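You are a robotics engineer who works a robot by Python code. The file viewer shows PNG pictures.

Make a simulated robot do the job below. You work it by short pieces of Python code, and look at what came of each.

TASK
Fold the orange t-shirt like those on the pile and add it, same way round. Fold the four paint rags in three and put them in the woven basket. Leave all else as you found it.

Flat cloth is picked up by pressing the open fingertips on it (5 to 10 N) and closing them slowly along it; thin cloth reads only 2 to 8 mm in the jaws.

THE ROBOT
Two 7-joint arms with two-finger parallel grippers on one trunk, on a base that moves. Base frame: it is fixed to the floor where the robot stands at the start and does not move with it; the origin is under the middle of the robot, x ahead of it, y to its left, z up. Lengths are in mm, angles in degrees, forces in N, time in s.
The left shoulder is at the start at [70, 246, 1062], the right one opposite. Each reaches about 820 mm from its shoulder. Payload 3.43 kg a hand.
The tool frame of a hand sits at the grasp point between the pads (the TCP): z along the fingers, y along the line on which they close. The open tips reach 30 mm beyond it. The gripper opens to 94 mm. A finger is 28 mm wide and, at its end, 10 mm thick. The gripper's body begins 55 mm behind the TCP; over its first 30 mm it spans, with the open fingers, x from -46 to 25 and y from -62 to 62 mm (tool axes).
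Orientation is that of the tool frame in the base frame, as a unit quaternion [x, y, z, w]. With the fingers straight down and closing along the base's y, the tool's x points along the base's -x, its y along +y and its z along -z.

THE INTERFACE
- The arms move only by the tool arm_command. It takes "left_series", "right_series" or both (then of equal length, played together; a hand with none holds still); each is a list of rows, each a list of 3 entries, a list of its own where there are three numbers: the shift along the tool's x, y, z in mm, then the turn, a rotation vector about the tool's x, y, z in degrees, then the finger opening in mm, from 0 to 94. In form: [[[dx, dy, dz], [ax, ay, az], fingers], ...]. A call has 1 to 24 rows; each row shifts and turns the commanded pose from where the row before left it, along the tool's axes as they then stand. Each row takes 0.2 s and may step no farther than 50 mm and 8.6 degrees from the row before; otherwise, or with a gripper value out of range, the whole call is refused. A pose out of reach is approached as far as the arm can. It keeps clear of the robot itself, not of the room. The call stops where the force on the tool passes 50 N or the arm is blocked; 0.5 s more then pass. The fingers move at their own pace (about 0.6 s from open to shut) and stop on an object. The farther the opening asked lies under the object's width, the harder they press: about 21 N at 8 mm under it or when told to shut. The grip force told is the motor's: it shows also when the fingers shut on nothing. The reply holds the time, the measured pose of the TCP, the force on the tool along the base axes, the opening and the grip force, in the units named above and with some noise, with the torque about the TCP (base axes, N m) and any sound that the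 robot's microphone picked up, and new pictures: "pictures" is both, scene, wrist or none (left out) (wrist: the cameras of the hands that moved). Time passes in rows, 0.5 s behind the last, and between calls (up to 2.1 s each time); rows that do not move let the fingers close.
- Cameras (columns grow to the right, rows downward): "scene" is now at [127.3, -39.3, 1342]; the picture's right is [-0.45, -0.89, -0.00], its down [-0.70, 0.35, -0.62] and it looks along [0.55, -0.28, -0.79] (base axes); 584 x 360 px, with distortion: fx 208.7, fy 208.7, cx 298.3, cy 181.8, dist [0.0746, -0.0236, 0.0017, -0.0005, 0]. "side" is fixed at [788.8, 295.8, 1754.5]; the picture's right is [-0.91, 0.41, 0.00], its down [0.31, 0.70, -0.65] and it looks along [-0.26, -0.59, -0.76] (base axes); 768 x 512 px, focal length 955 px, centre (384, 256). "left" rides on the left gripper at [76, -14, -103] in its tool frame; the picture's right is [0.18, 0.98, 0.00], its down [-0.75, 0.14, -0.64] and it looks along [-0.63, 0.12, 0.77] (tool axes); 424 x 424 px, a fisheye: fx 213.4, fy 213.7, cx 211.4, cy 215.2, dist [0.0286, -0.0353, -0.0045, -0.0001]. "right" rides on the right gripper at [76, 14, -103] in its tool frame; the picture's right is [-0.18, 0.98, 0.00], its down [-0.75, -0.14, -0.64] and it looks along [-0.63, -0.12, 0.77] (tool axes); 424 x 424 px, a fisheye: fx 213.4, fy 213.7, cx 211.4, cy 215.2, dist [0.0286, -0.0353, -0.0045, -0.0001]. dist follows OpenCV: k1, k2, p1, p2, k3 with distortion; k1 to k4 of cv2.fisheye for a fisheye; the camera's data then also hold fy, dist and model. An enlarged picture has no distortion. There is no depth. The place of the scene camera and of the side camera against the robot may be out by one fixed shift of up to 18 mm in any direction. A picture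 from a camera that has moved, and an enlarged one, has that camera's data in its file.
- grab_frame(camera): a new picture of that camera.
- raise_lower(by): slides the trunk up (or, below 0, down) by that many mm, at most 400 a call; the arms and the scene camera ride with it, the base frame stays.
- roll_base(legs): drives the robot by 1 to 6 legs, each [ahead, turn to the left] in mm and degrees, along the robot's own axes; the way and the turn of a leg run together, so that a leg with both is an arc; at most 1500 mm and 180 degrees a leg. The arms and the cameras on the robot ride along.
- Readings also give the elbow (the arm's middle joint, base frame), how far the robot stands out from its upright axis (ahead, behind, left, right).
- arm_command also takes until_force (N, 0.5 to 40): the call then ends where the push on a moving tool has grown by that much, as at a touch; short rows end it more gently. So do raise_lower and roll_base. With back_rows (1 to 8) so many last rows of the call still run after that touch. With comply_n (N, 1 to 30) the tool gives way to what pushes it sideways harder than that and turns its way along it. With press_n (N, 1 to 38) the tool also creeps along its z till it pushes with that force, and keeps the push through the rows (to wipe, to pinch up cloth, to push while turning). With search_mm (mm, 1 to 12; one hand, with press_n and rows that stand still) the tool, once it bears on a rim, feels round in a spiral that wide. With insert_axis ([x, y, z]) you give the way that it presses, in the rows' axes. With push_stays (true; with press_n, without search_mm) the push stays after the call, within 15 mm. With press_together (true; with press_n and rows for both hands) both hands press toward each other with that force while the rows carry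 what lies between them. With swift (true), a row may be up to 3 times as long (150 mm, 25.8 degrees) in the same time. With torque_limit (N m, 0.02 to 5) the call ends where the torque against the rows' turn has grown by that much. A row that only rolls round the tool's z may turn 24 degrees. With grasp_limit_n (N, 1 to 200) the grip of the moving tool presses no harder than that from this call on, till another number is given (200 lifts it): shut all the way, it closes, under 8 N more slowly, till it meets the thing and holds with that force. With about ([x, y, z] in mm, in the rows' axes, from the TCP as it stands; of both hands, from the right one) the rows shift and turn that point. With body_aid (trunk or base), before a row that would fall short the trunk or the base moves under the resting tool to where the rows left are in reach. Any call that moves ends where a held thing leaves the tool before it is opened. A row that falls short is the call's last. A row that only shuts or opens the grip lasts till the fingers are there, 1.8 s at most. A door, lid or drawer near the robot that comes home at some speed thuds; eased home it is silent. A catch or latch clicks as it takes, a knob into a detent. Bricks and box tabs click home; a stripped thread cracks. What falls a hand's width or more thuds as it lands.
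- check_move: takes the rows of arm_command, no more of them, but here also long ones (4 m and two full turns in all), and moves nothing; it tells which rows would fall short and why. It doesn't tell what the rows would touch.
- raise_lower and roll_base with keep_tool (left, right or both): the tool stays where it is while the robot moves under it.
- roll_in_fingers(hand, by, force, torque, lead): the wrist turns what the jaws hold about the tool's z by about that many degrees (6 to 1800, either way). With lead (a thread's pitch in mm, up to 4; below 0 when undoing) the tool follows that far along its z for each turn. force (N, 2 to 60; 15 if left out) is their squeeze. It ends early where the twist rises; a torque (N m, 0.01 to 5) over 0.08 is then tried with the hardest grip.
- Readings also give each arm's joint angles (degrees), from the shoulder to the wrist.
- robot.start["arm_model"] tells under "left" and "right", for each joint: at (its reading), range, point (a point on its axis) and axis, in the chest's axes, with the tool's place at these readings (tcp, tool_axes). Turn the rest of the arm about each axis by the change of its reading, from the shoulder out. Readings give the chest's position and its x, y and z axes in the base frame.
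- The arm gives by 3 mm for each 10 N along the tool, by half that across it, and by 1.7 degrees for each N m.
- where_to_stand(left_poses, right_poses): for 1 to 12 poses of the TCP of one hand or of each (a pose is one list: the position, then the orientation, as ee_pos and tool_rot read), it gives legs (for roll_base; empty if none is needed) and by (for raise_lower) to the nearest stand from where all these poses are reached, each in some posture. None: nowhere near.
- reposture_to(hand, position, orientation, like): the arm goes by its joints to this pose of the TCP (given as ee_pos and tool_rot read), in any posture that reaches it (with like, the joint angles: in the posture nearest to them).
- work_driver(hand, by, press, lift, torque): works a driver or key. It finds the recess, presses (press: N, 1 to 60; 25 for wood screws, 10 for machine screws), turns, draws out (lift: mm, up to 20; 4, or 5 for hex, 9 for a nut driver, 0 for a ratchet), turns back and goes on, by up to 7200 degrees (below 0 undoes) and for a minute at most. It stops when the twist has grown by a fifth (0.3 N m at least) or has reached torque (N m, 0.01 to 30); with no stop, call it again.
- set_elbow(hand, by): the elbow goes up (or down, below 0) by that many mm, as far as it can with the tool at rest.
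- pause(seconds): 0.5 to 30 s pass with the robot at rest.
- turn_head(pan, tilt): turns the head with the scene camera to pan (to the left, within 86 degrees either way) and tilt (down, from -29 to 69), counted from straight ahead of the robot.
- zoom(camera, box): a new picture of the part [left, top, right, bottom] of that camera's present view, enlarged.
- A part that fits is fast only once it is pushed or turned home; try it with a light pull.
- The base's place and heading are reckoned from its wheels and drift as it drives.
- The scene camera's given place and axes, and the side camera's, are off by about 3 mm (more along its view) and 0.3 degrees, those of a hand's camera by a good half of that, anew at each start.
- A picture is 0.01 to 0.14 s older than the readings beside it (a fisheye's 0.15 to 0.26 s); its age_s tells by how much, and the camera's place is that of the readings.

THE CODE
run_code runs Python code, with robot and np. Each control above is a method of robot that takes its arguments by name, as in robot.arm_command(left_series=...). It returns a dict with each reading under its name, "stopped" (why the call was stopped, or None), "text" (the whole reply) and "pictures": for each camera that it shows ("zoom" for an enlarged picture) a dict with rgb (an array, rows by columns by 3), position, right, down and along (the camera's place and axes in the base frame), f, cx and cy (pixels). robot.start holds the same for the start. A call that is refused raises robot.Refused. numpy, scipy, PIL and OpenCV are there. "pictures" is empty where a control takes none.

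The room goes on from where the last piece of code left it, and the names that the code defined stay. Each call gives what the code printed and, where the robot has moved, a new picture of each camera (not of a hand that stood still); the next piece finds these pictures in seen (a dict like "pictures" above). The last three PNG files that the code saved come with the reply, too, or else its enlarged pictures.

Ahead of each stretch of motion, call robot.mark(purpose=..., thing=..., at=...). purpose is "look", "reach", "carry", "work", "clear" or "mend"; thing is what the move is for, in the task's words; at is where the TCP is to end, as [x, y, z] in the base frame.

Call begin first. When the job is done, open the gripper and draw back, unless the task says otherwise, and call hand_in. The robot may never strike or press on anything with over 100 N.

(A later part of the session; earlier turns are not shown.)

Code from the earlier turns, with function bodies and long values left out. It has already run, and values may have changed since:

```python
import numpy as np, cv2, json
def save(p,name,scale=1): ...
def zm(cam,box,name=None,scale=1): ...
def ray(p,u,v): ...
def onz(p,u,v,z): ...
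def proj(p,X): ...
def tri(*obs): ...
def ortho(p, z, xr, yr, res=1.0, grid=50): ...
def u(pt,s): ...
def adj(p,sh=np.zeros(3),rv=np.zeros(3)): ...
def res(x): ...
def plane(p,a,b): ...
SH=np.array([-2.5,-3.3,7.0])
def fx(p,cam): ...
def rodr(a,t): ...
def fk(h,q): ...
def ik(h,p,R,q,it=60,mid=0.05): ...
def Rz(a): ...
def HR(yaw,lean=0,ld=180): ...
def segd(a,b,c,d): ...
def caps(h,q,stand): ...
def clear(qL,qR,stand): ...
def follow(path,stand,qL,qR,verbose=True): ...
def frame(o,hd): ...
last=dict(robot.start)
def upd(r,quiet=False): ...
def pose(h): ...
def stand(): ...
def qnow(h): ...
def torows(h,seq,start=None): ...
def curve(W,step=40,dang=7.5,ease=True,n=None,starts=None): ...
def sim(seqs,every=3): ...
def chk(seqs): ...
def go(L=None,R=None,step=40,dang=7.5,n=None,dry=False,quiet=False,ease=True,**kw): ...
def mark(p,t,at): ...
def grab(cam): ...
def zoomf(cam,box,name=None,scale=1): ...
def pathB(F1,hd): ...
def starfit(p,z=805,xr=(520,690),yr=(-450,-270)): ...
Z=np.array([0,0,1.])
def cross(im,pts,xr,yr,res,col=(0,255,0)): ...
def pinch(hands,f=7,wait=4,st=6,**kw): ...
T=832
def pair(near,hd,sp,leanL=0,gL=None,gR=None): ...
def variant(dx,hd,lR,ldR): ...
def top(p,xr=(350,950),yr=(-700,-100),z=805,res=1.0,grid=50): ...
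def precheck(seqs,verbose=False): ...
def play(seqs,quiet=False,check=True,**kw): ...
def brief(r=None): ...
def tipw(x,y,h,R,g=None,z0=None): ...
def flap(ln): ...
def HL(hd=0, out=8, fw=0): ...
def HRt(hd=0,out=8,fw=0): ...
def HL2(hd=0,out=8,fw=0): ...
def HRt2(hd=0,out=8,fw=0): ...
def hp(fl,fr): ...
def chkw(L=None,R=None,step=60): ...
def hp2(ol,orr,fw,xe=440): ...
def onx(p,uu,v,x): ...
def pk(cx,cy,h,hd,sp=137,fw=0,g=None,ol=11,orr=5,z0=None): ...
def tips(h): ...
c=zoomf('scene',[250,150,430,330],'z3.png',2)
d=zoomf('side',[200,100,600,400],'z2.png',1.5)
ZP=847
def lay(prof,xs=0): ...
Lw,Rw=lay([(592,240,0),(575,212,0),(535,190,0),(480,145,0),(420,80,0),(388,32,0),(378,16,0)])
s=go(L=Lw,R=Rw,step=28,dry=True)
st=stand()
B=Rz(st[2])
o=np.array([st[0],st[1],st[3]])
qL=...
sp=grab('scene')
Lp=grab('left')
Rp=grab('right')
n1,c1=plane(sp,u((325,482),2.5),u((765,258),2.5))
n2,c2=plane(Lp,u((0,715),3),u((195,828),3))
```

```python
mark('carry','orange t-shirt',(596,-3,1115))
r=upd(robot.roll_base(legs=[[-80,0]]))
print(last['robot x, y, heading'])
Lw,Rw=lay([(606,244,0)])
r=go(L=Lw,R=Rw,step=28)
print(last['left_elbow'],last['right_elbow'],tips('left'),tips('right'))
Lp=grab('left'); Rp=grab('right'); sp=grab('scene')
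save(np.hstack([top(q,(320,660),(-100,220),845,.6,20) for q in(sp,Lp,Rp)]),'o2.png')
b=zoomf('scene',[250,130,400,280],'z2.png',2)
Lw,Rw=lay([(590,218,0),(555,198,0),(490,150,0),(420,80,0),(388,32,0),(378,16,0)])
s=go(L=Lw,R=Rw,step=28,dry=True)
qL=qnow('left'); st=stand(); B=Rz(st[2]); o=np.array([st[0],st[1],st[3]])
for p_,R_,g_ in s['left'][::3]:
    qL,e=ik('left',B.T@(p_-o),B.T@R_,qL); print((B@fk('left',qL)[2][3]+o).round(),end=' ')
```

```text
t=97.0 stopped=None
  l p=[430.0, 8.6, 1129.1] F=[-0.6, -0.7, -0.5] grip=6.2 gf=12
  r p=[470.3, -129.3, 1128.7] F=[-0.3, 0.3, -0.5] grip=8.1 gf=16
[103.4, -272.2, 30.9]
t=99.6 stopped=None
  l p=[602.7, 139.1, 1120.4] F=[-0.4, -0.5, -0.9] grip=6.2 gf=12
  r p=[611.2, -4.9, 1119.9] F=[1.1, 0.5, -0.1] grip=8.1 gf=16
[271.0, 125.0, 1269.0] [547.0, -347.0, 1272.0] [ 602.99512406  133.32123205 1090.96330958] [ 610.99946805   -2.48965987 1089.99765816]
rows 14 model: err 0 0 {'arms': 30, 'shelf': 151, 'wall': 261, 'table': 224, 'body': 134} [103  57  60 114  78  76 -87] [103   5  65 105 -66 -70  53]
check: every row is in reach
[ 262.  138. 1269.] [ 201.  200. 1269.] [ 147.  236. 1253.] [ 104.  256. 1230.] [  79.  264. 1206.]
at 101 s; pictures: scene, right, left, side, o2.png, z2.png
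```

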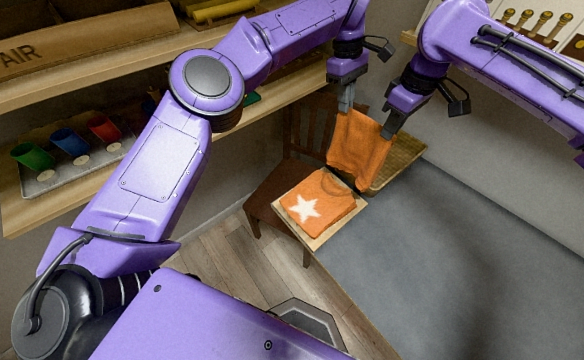

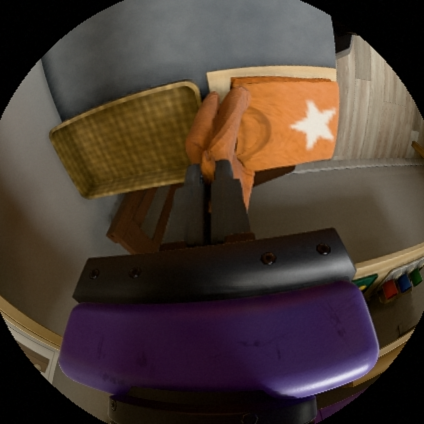

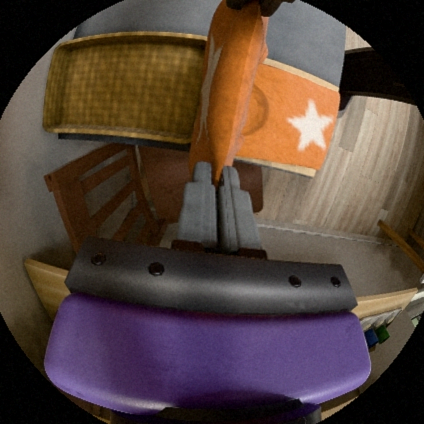

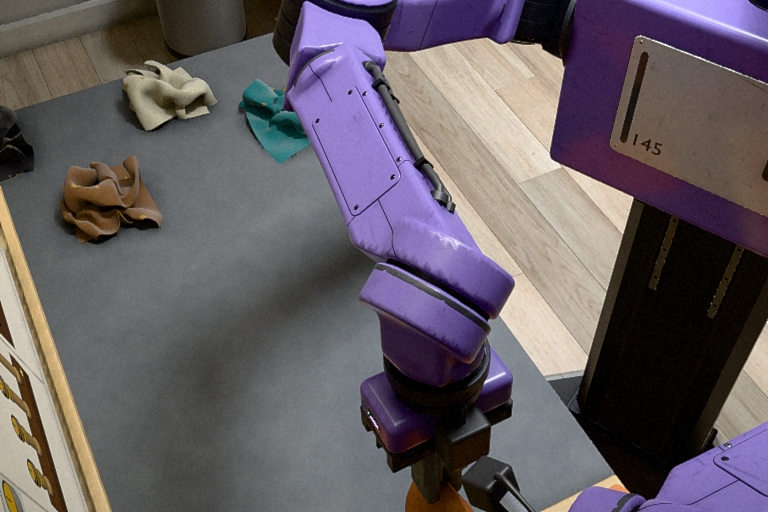

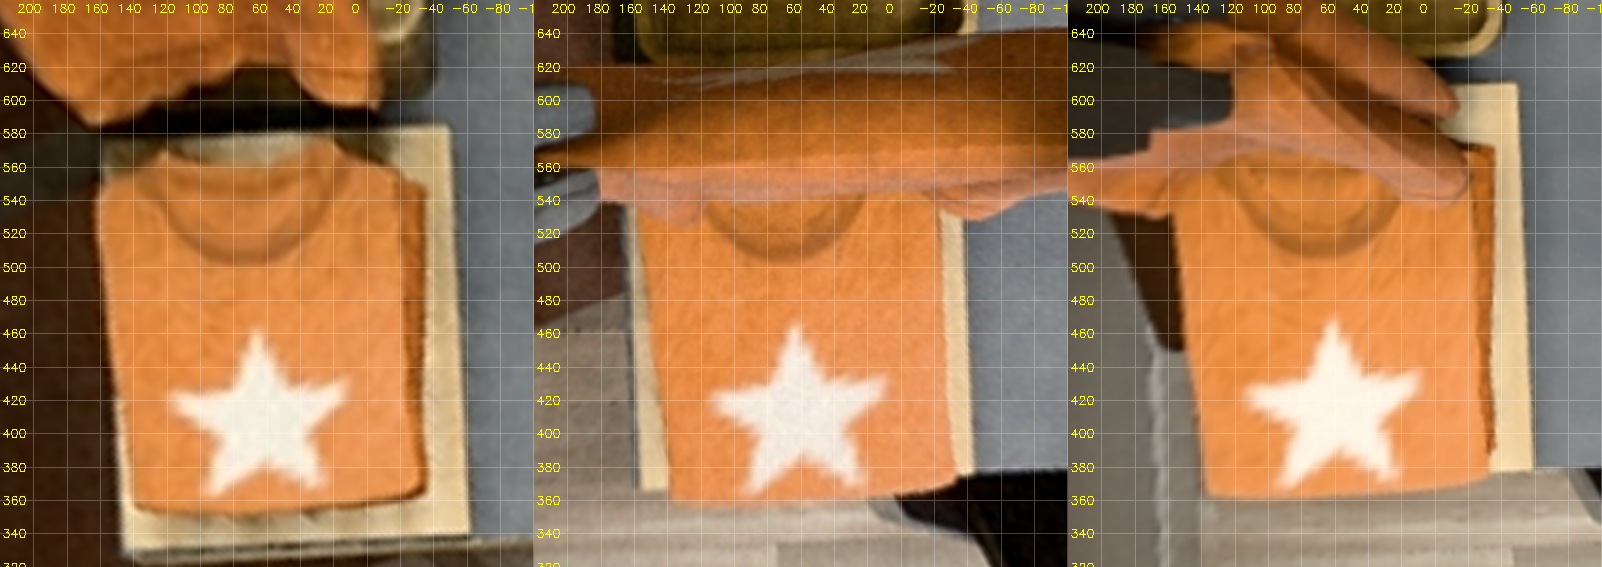

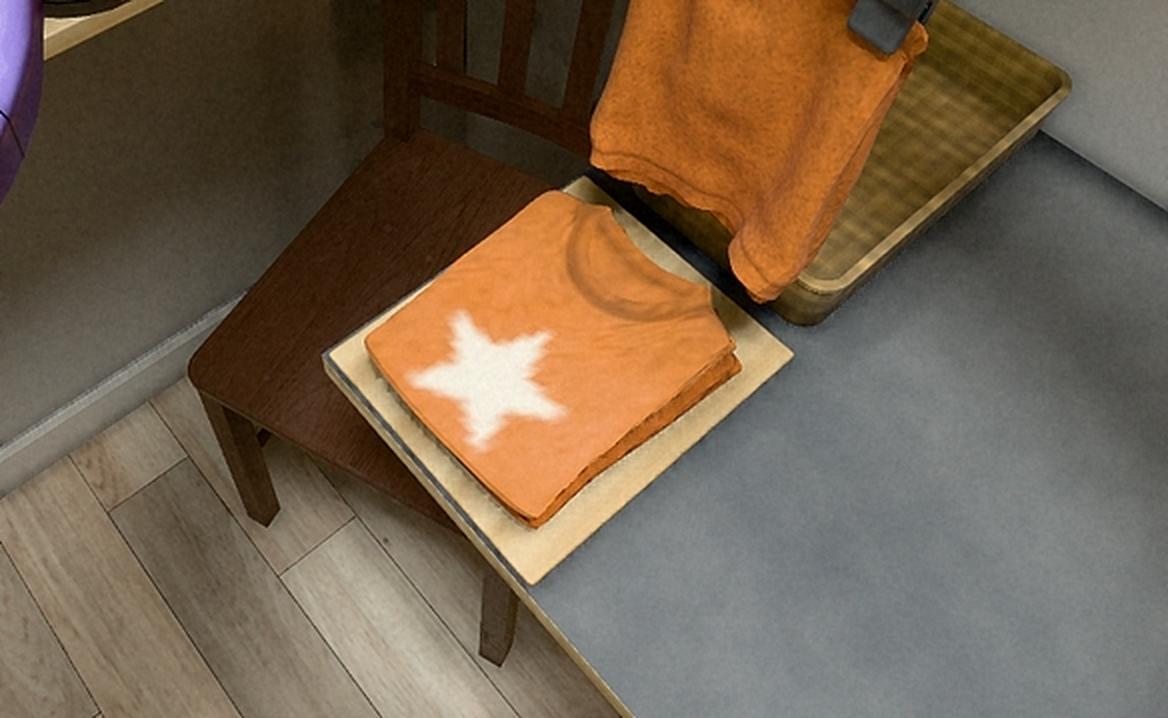

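```python
def lay(prof):
    W=[pk(x,53+(x-364)*0.06,h,3.5,136,fw,z0=ZP) for x,h,fw in prof]; return [w[0] for w in W],[w[1] for w in W]
Lw,Rw=lay([(624,222,0),(617,201,0),(588,188,0),(540,165,0),(480,128,0),(425,75,-3),(390,33,-8),(378,17,-10)])
mark('carry','orange t-shirt',Rw[-1][0])
r=go(L=Lw,R=Rw,step=22)
print(last['left_elbow'],tips('left'),tips('right'))
Lp=grab('left'); Rp=grab('right'); sp=grab('scene')
save(np.hstack([top(q,(320,660),(-100,220),865,.6,20) for q in(sp,Lp,Rp)]),'o2.png')
b=zoomf('scene',[250,130,400,280],'z2.png',2)
```

```text
t=105.1 stopped=None
  l p=[368.7, 127.3, 893.3] F=[0.3, 0.5, 2.2] grip=6.5 gf=13
  r p=[377.5, -15.3, 893.9] F=[1.1, 0.1, 1.1] grip=8.1 gf=17
[40.0, 268.0, 1200.0] [374.21554167 122.04563997 864.28327205] [382.50448764 -12.12911235 864.49080799]
at 105 s; pictures: scene, right, left, side, o2.png, z2.png
```

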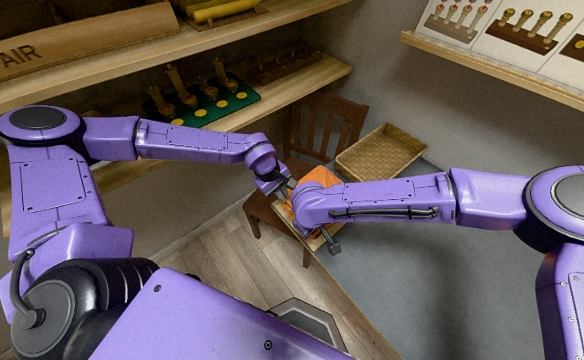

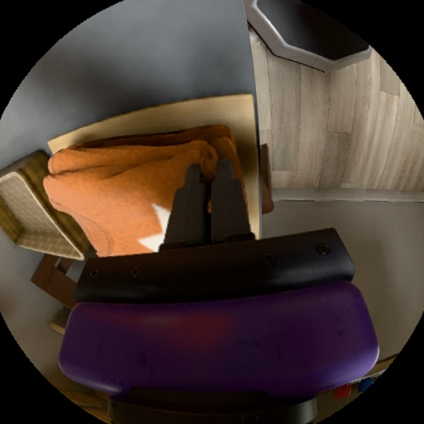

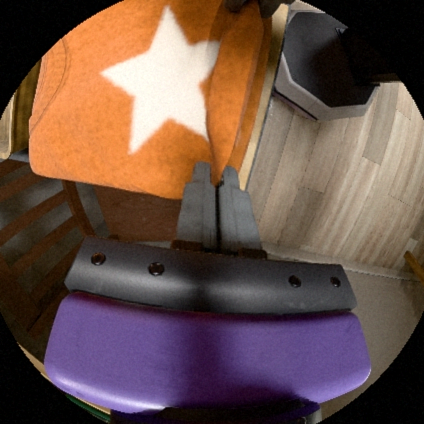

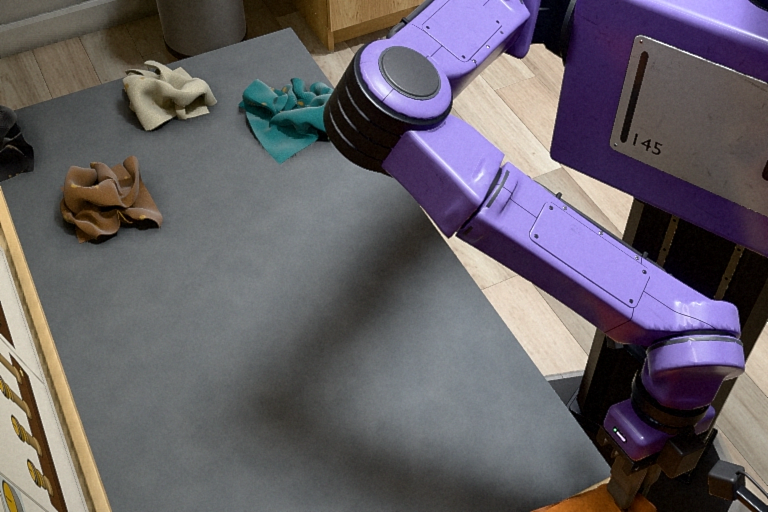

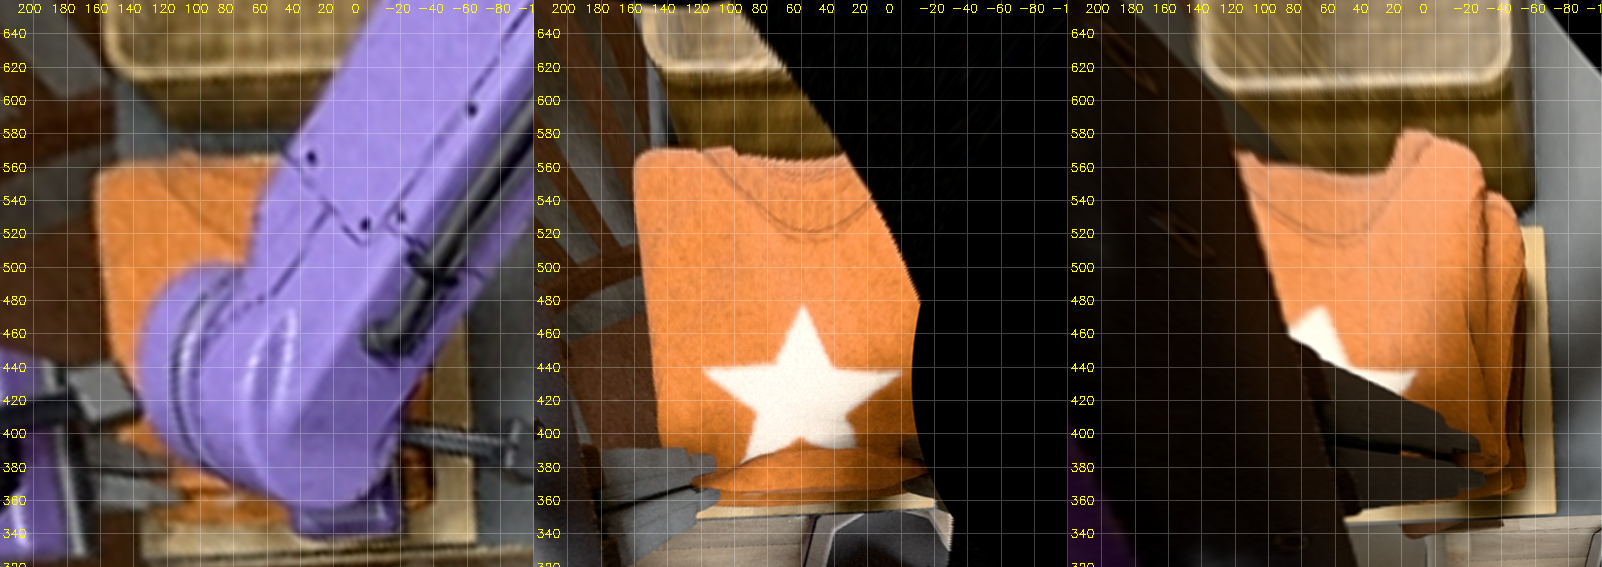

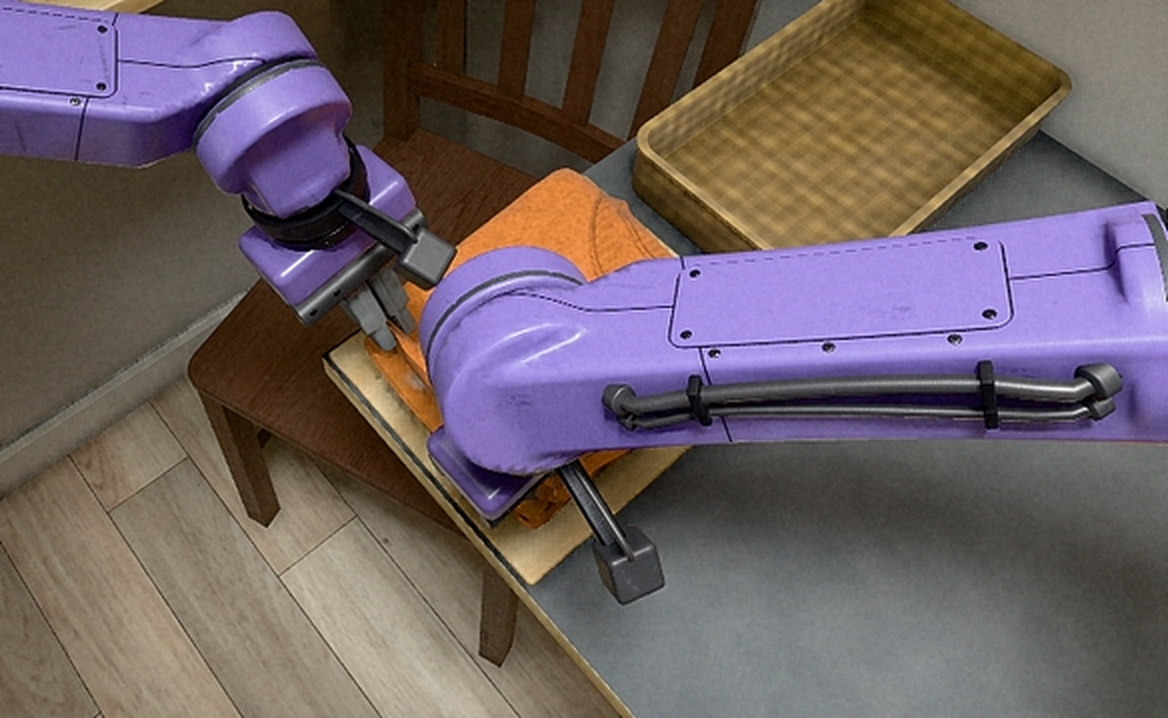

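```python
(pl,Rl),(pr,Rr)=pose('left'),pose('right')
mark('clear','orange t-shirt',pr+Z*70)
r=go(L=[(pl+[-5,0,1],Rl,0),(pl+[-11,0,4],Rl,20),(pl+[-19,0,10],Rl,34),(pl+[-24,0,35],Rl,38),(pl+[-20,0,75],Rl,38)],R=[(pr+[-5,0,1],Rr,0),(pr+[-11,0,4],Rr,20),(pr+[-19,0,10],Rr,34),(pr+[-24,0,35],Rr,38),(pr+[-20,-15,75],Rr,38)],n=8,ease=False,step=15,quiet=True,pictures='none')
r=go(L=[((410,40,1010),HR(65),38)],R=[((460,-200,1000),HR(60),38)],step=42)
b=zoomf('scene',[250,130,400,280],'z2.png',2)
Lp=grab('left'); Rp=grab('right')
save(np.hstack([top(q,(320,660),(-100,220),868,.6,20) for q in(b,Lp,Rp)]),'o2.png')
```

```text
t=109.3 stopped=None
  l p=[410.2, 39.7, 1009.8] F=[-0.4, -0.1, -1.0] grip=37.5 gf=0
  r p=[460.1, -199.4, 1001.1] F=[0.4, 0.2, -0.3] grip=38.1 gf=0
at 109 s; pictures: scene, right, left, side, z2.png, o2.png
```

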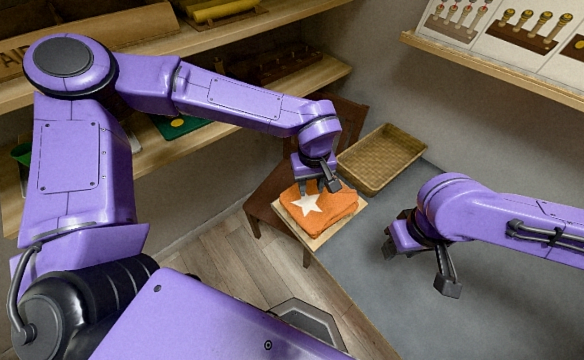

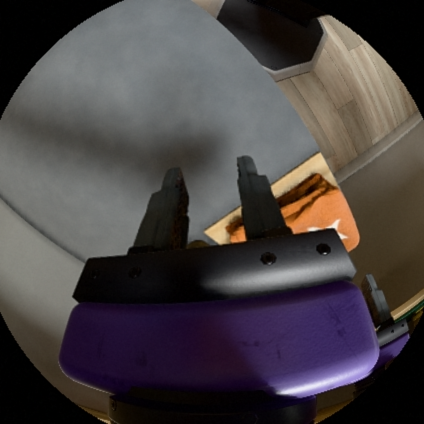

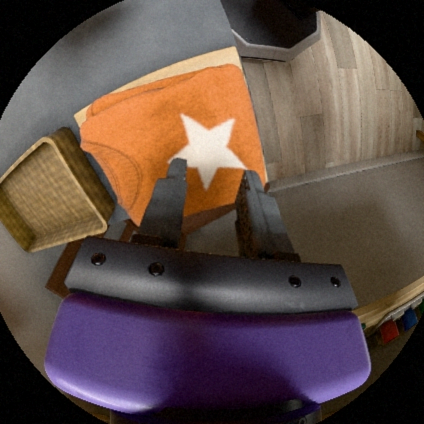

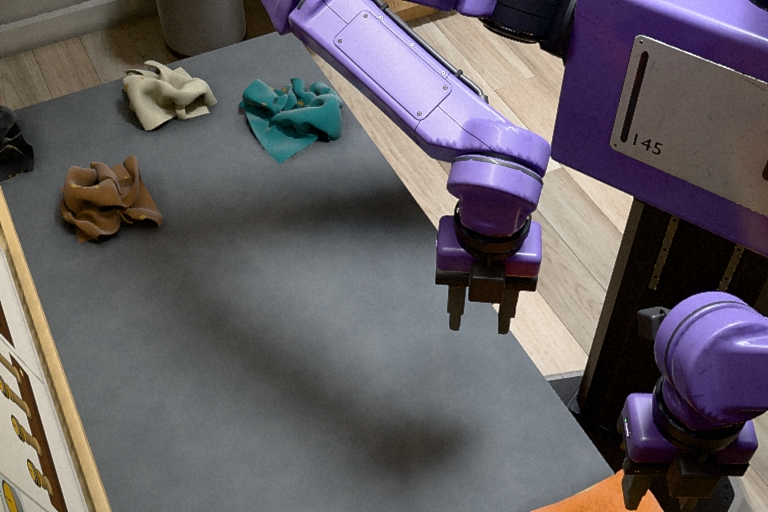

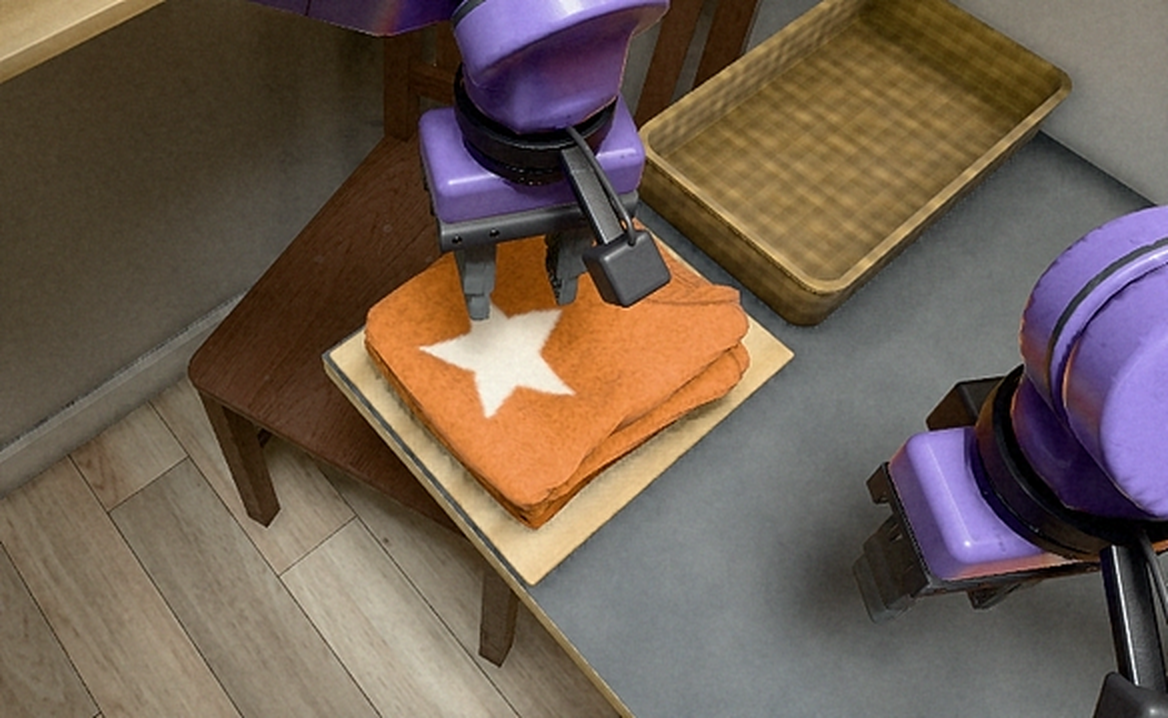

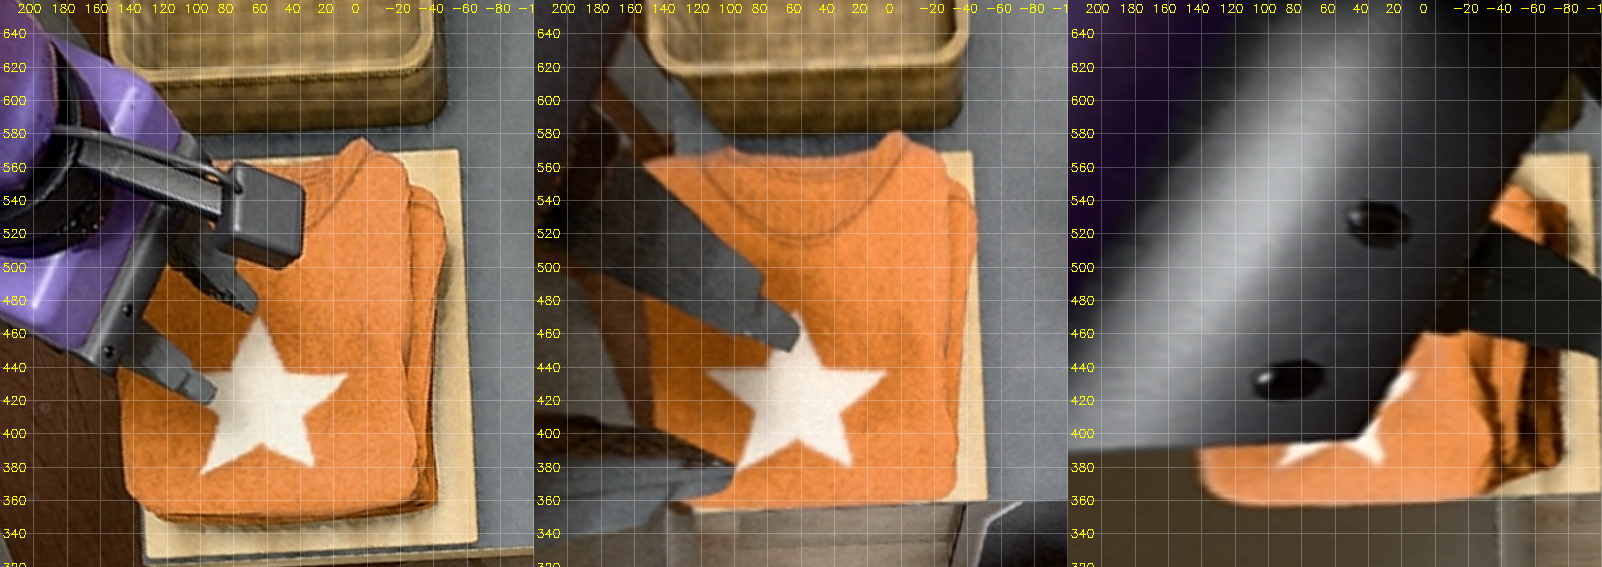

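```python
mark('reach','paint rags',(530,-395,1000))
r=upd(robot.roll_base(legs=[[0,-32],[80,0]]))
r=upd(robot.turn_head(pan=-22,tilt=52),True)
print(last['robot x, y, heading'],stand(),last['left_elbow'],last['right_elbow'])
a=zoomf('side',[225,62,355,172],'z1.png',1.5)
b=zoomf('side',[50,145,178,250],'z2.png',1.5)
c=zoomf('side',[105,48,233,140],'z3.png',1.5)
```

```text
t=112.5 stopped=None
  l p=[605.7, -167.2, 1010.6] F=[-0.7, -0.5, -0.5] grip=37.5 gf=0
  r p=[523.4, -397.0, 1001.7] F=[0.6, 0.0, -0.3] grip=38.1 gf=0
[188.1, -268.5, -0.4] (185.3, -270.2, np.float64(-0.8136267426664732), 1173.2) [479.0, 130.0, 1284.0] [443.0, -711.0, 1275.0]
at 114 s; pictures: scene, right, left, side, z1.png, z2.png, z3.png
```

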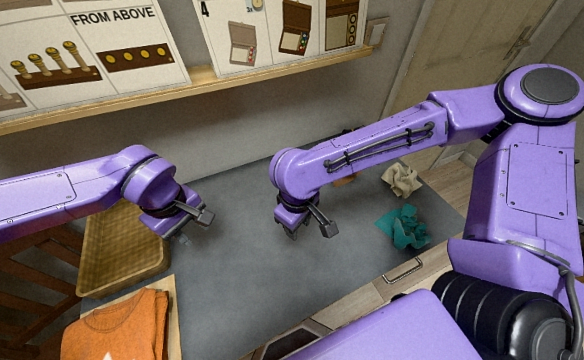

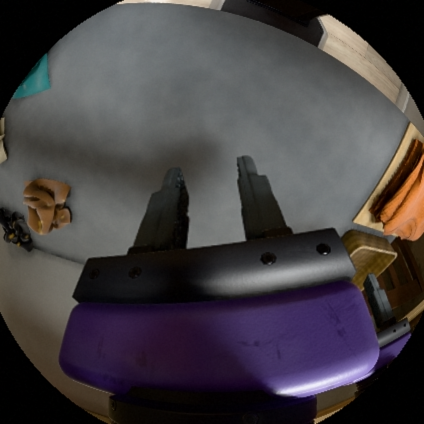

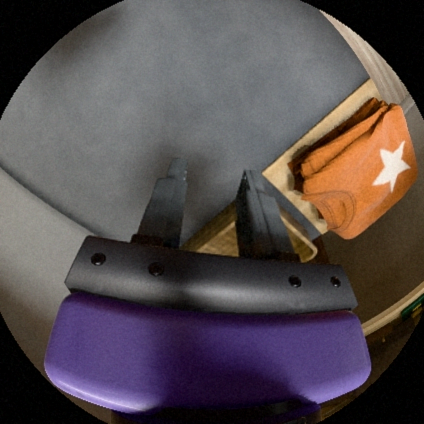

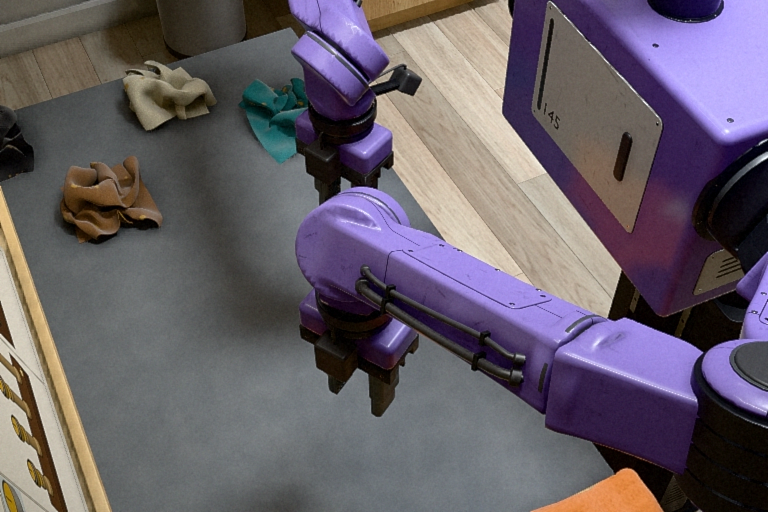

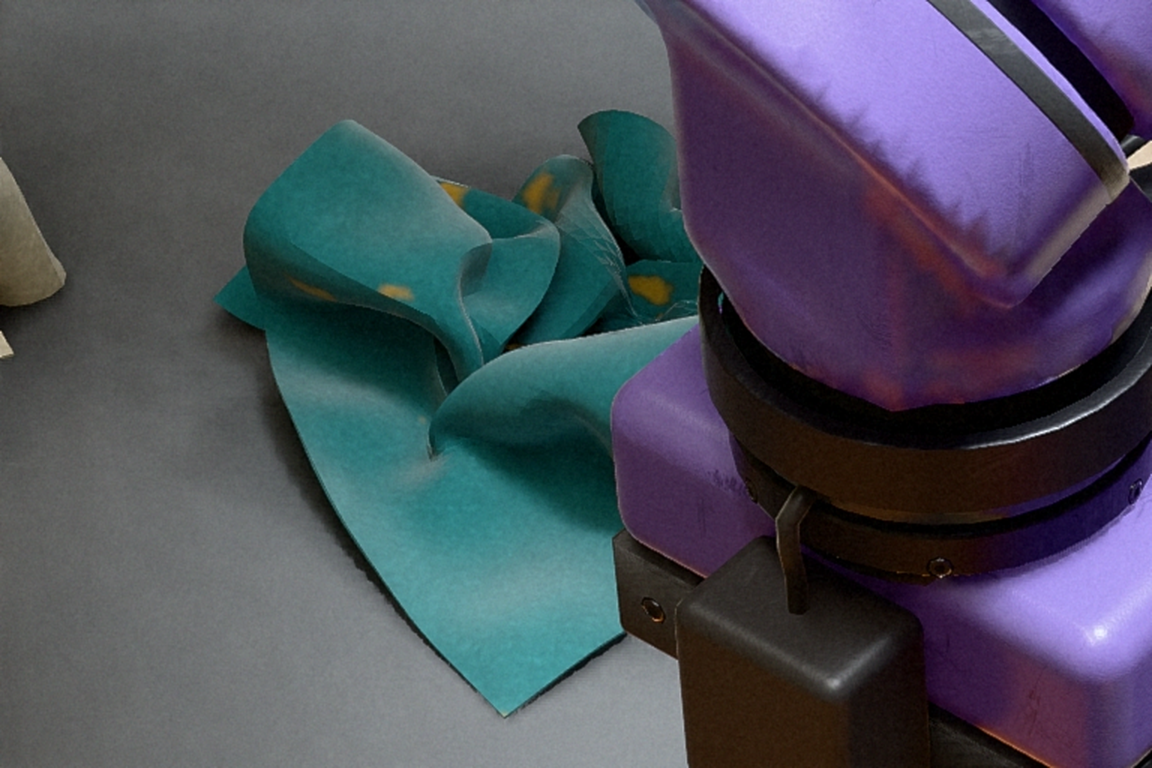

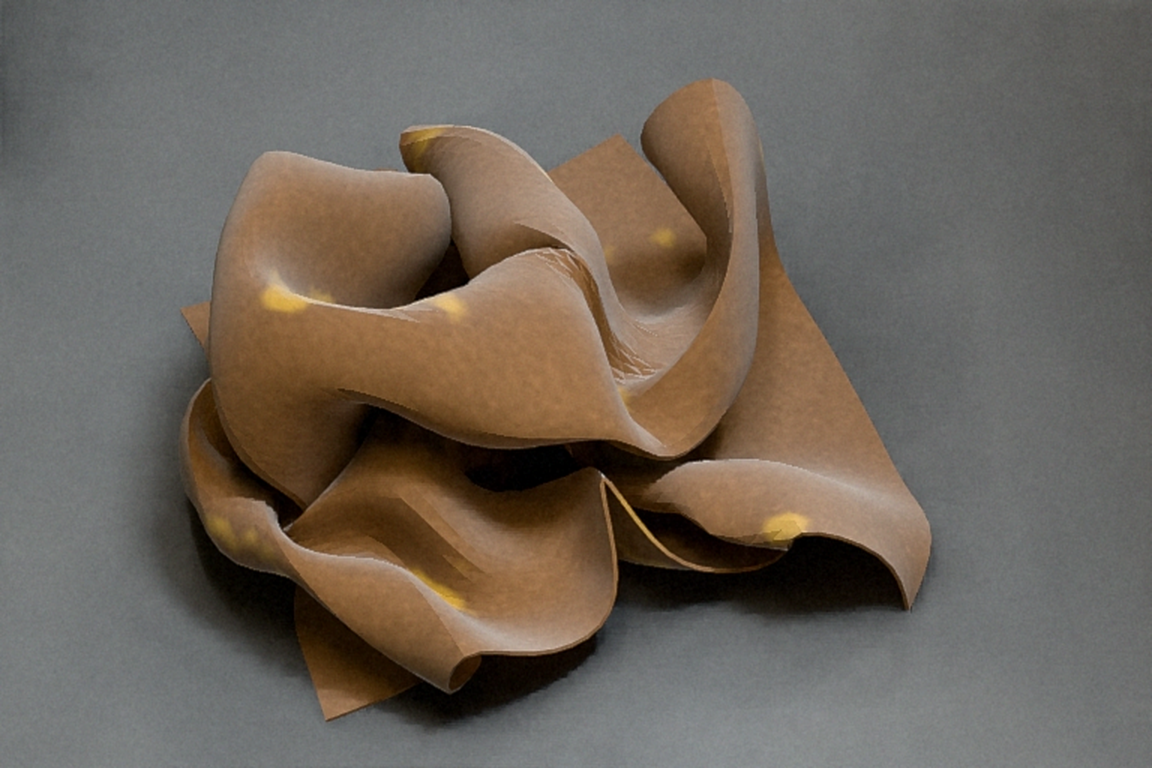

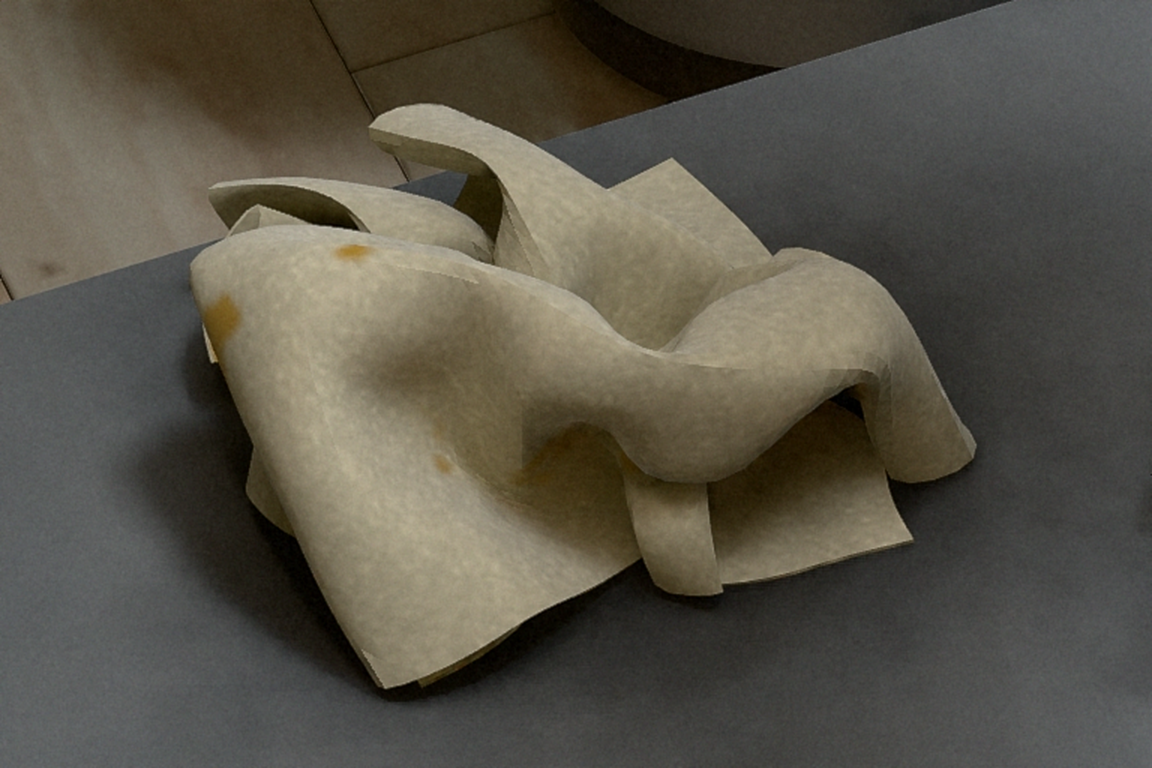

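```python
sdp=a
cT=onz(sdp,*u((506,716),1.5),804); print(cT)
def az(d): return np.array([np.cos(np.radians(d)),np.sin(np.radians(d)),0])
pc=cT+az(-121)*32+[0,-6,0]
mark('reach','teal paint rag',pc*[1,1,0]+Z*T)
r=go(R=[tipw(pc[0]+4,pc[1]+8,62,HR(-31),40)],step=42)
Rp=grab('right'); sp=zoomf('scene',[360,180,460,270],'z1.png',2)
save(np.hstack([top(q,(380,600),(-860,-600),804,.5,20) for q in(Rp,sp,grab('side'))]),'o2.png')
```

```text
[ 521.40750099 -665.17426056  804.        ]
t=116.6 stopped=None
  l p=[607.2, -167.3, 1009.9] F=[-0.6, -0.3, -0.5] grip=37.5 gf=0
  r p=[508.3, -691.0, 894.1] F=[0.0, -0.2, 0.3] grip=38.1 gf=0
at 117 s; pictures: scene, right, side, z1.png, o2.png
```

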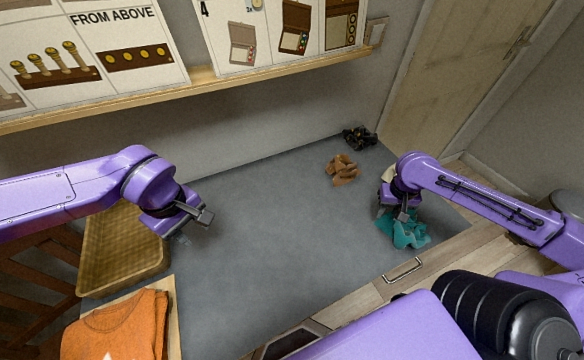

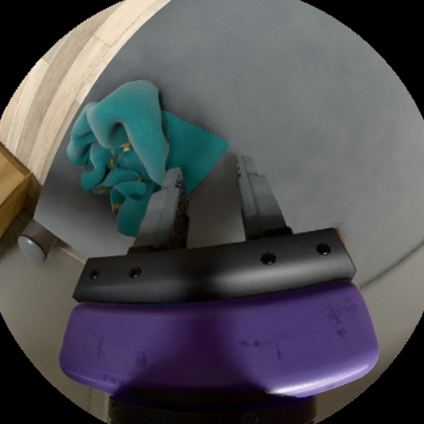

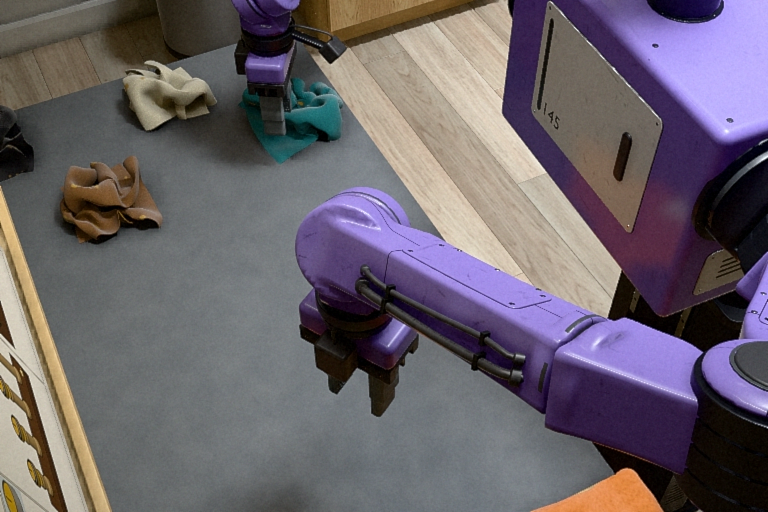

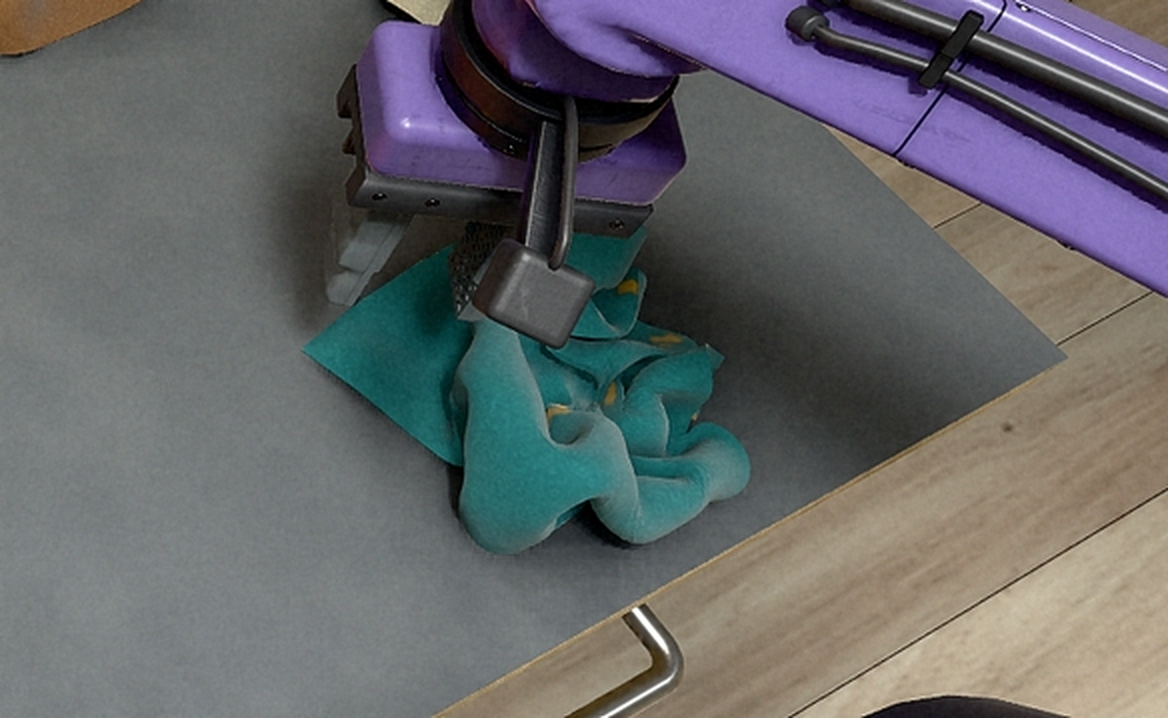

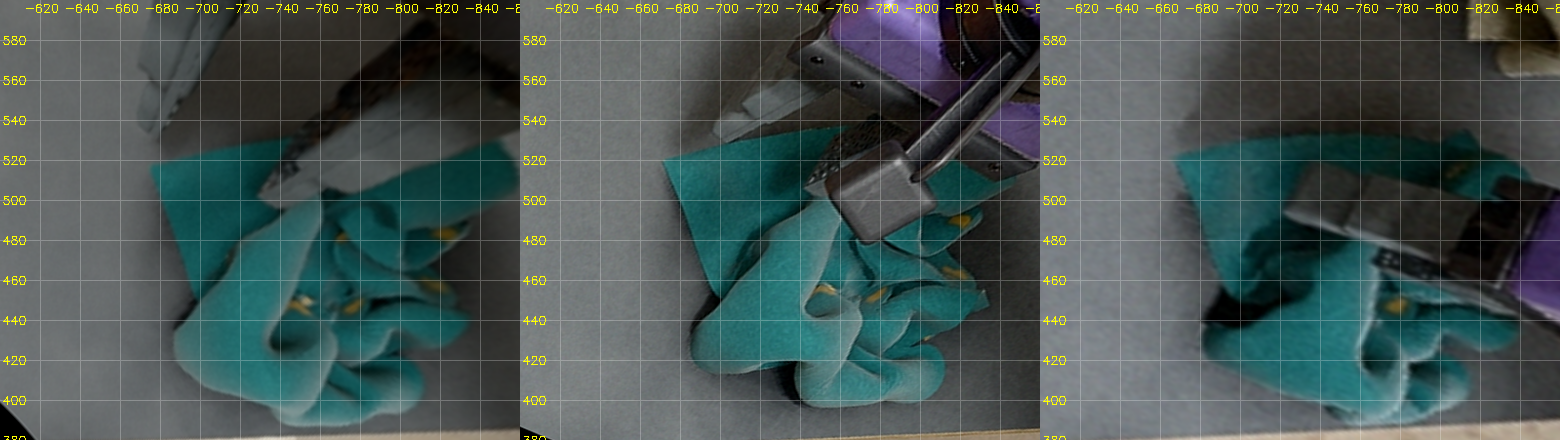

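```python
ODO={'side':np.array([-3,-9,0.]),'scene':np.array([-2,-4,0.])}
def fx(p,cam):
    return adj(p,SH+ODO[cam]) if cam in('scene','side') else p
r=go(R=[tipw(505,-697,22,HR(-30),38),tipw(504,-699,6,HR(-30),38)],step=24,quiet=True,pictures='none')
r=pinch(['right'],f=7,wait=2)
a=zoomf('right',[150,100,290,240],'z1.png',2)
```

```text
t=124.9 stopped=None
  l p=[606.7, -166.6, 1010.0] F=[-0.4, 0.1, -0.3] grip=37.5 gf=0
  r p=[504.8, -698.3, 830.6] F=[-0.1, 1.1, 7.3] grip=1.2 gf=2
at 125 s; pictures: scene, right, side, z1.png
```

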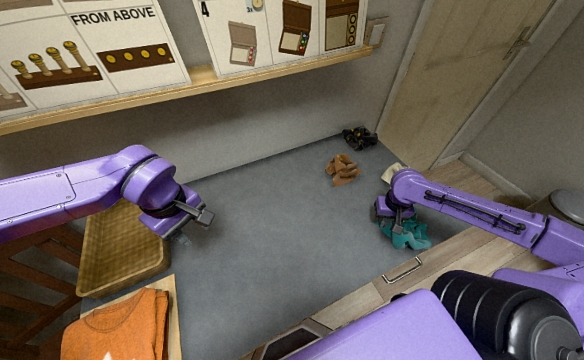

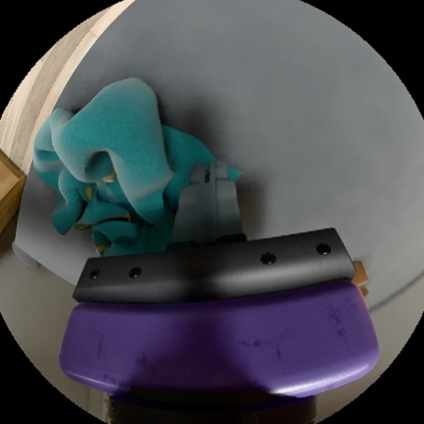

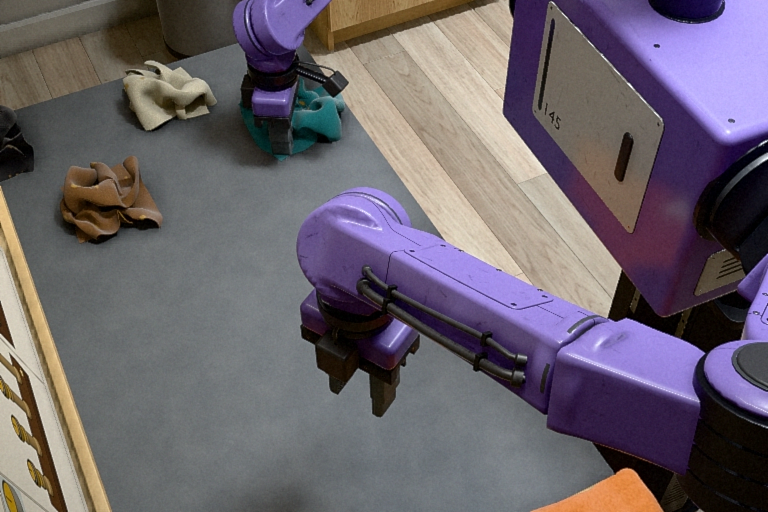

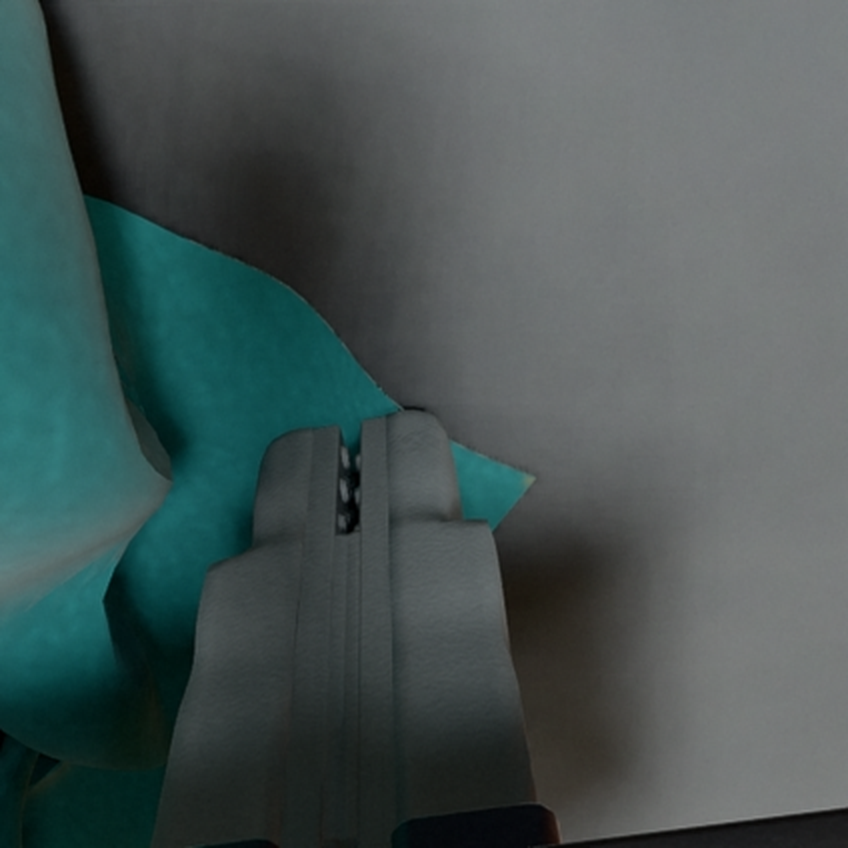

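```python
mark('carry','teal paint rag',(620,-420,1200))
r=go(R=[tipw(507,-694,32,HR(-30))],step=16)
a=zoomf('right',[130,90,290,250],'z1.png',2)
b=zoomf('side',[225,72,355,182],'z2.png',1.5)
```

```text
t=126.2 stopped=None
  l p=[607.2, -167.3, 1010.0] F=[-0.9, -0.4, -0.7] grip=37.5 gf=0
  r p=[506.3, -694.4, 861.8] F=[-0.1, 0.1, -0.6] grip=0.0 gf=0
at 126 s; pictures: scene, right, side, z1.png, z2.png
```

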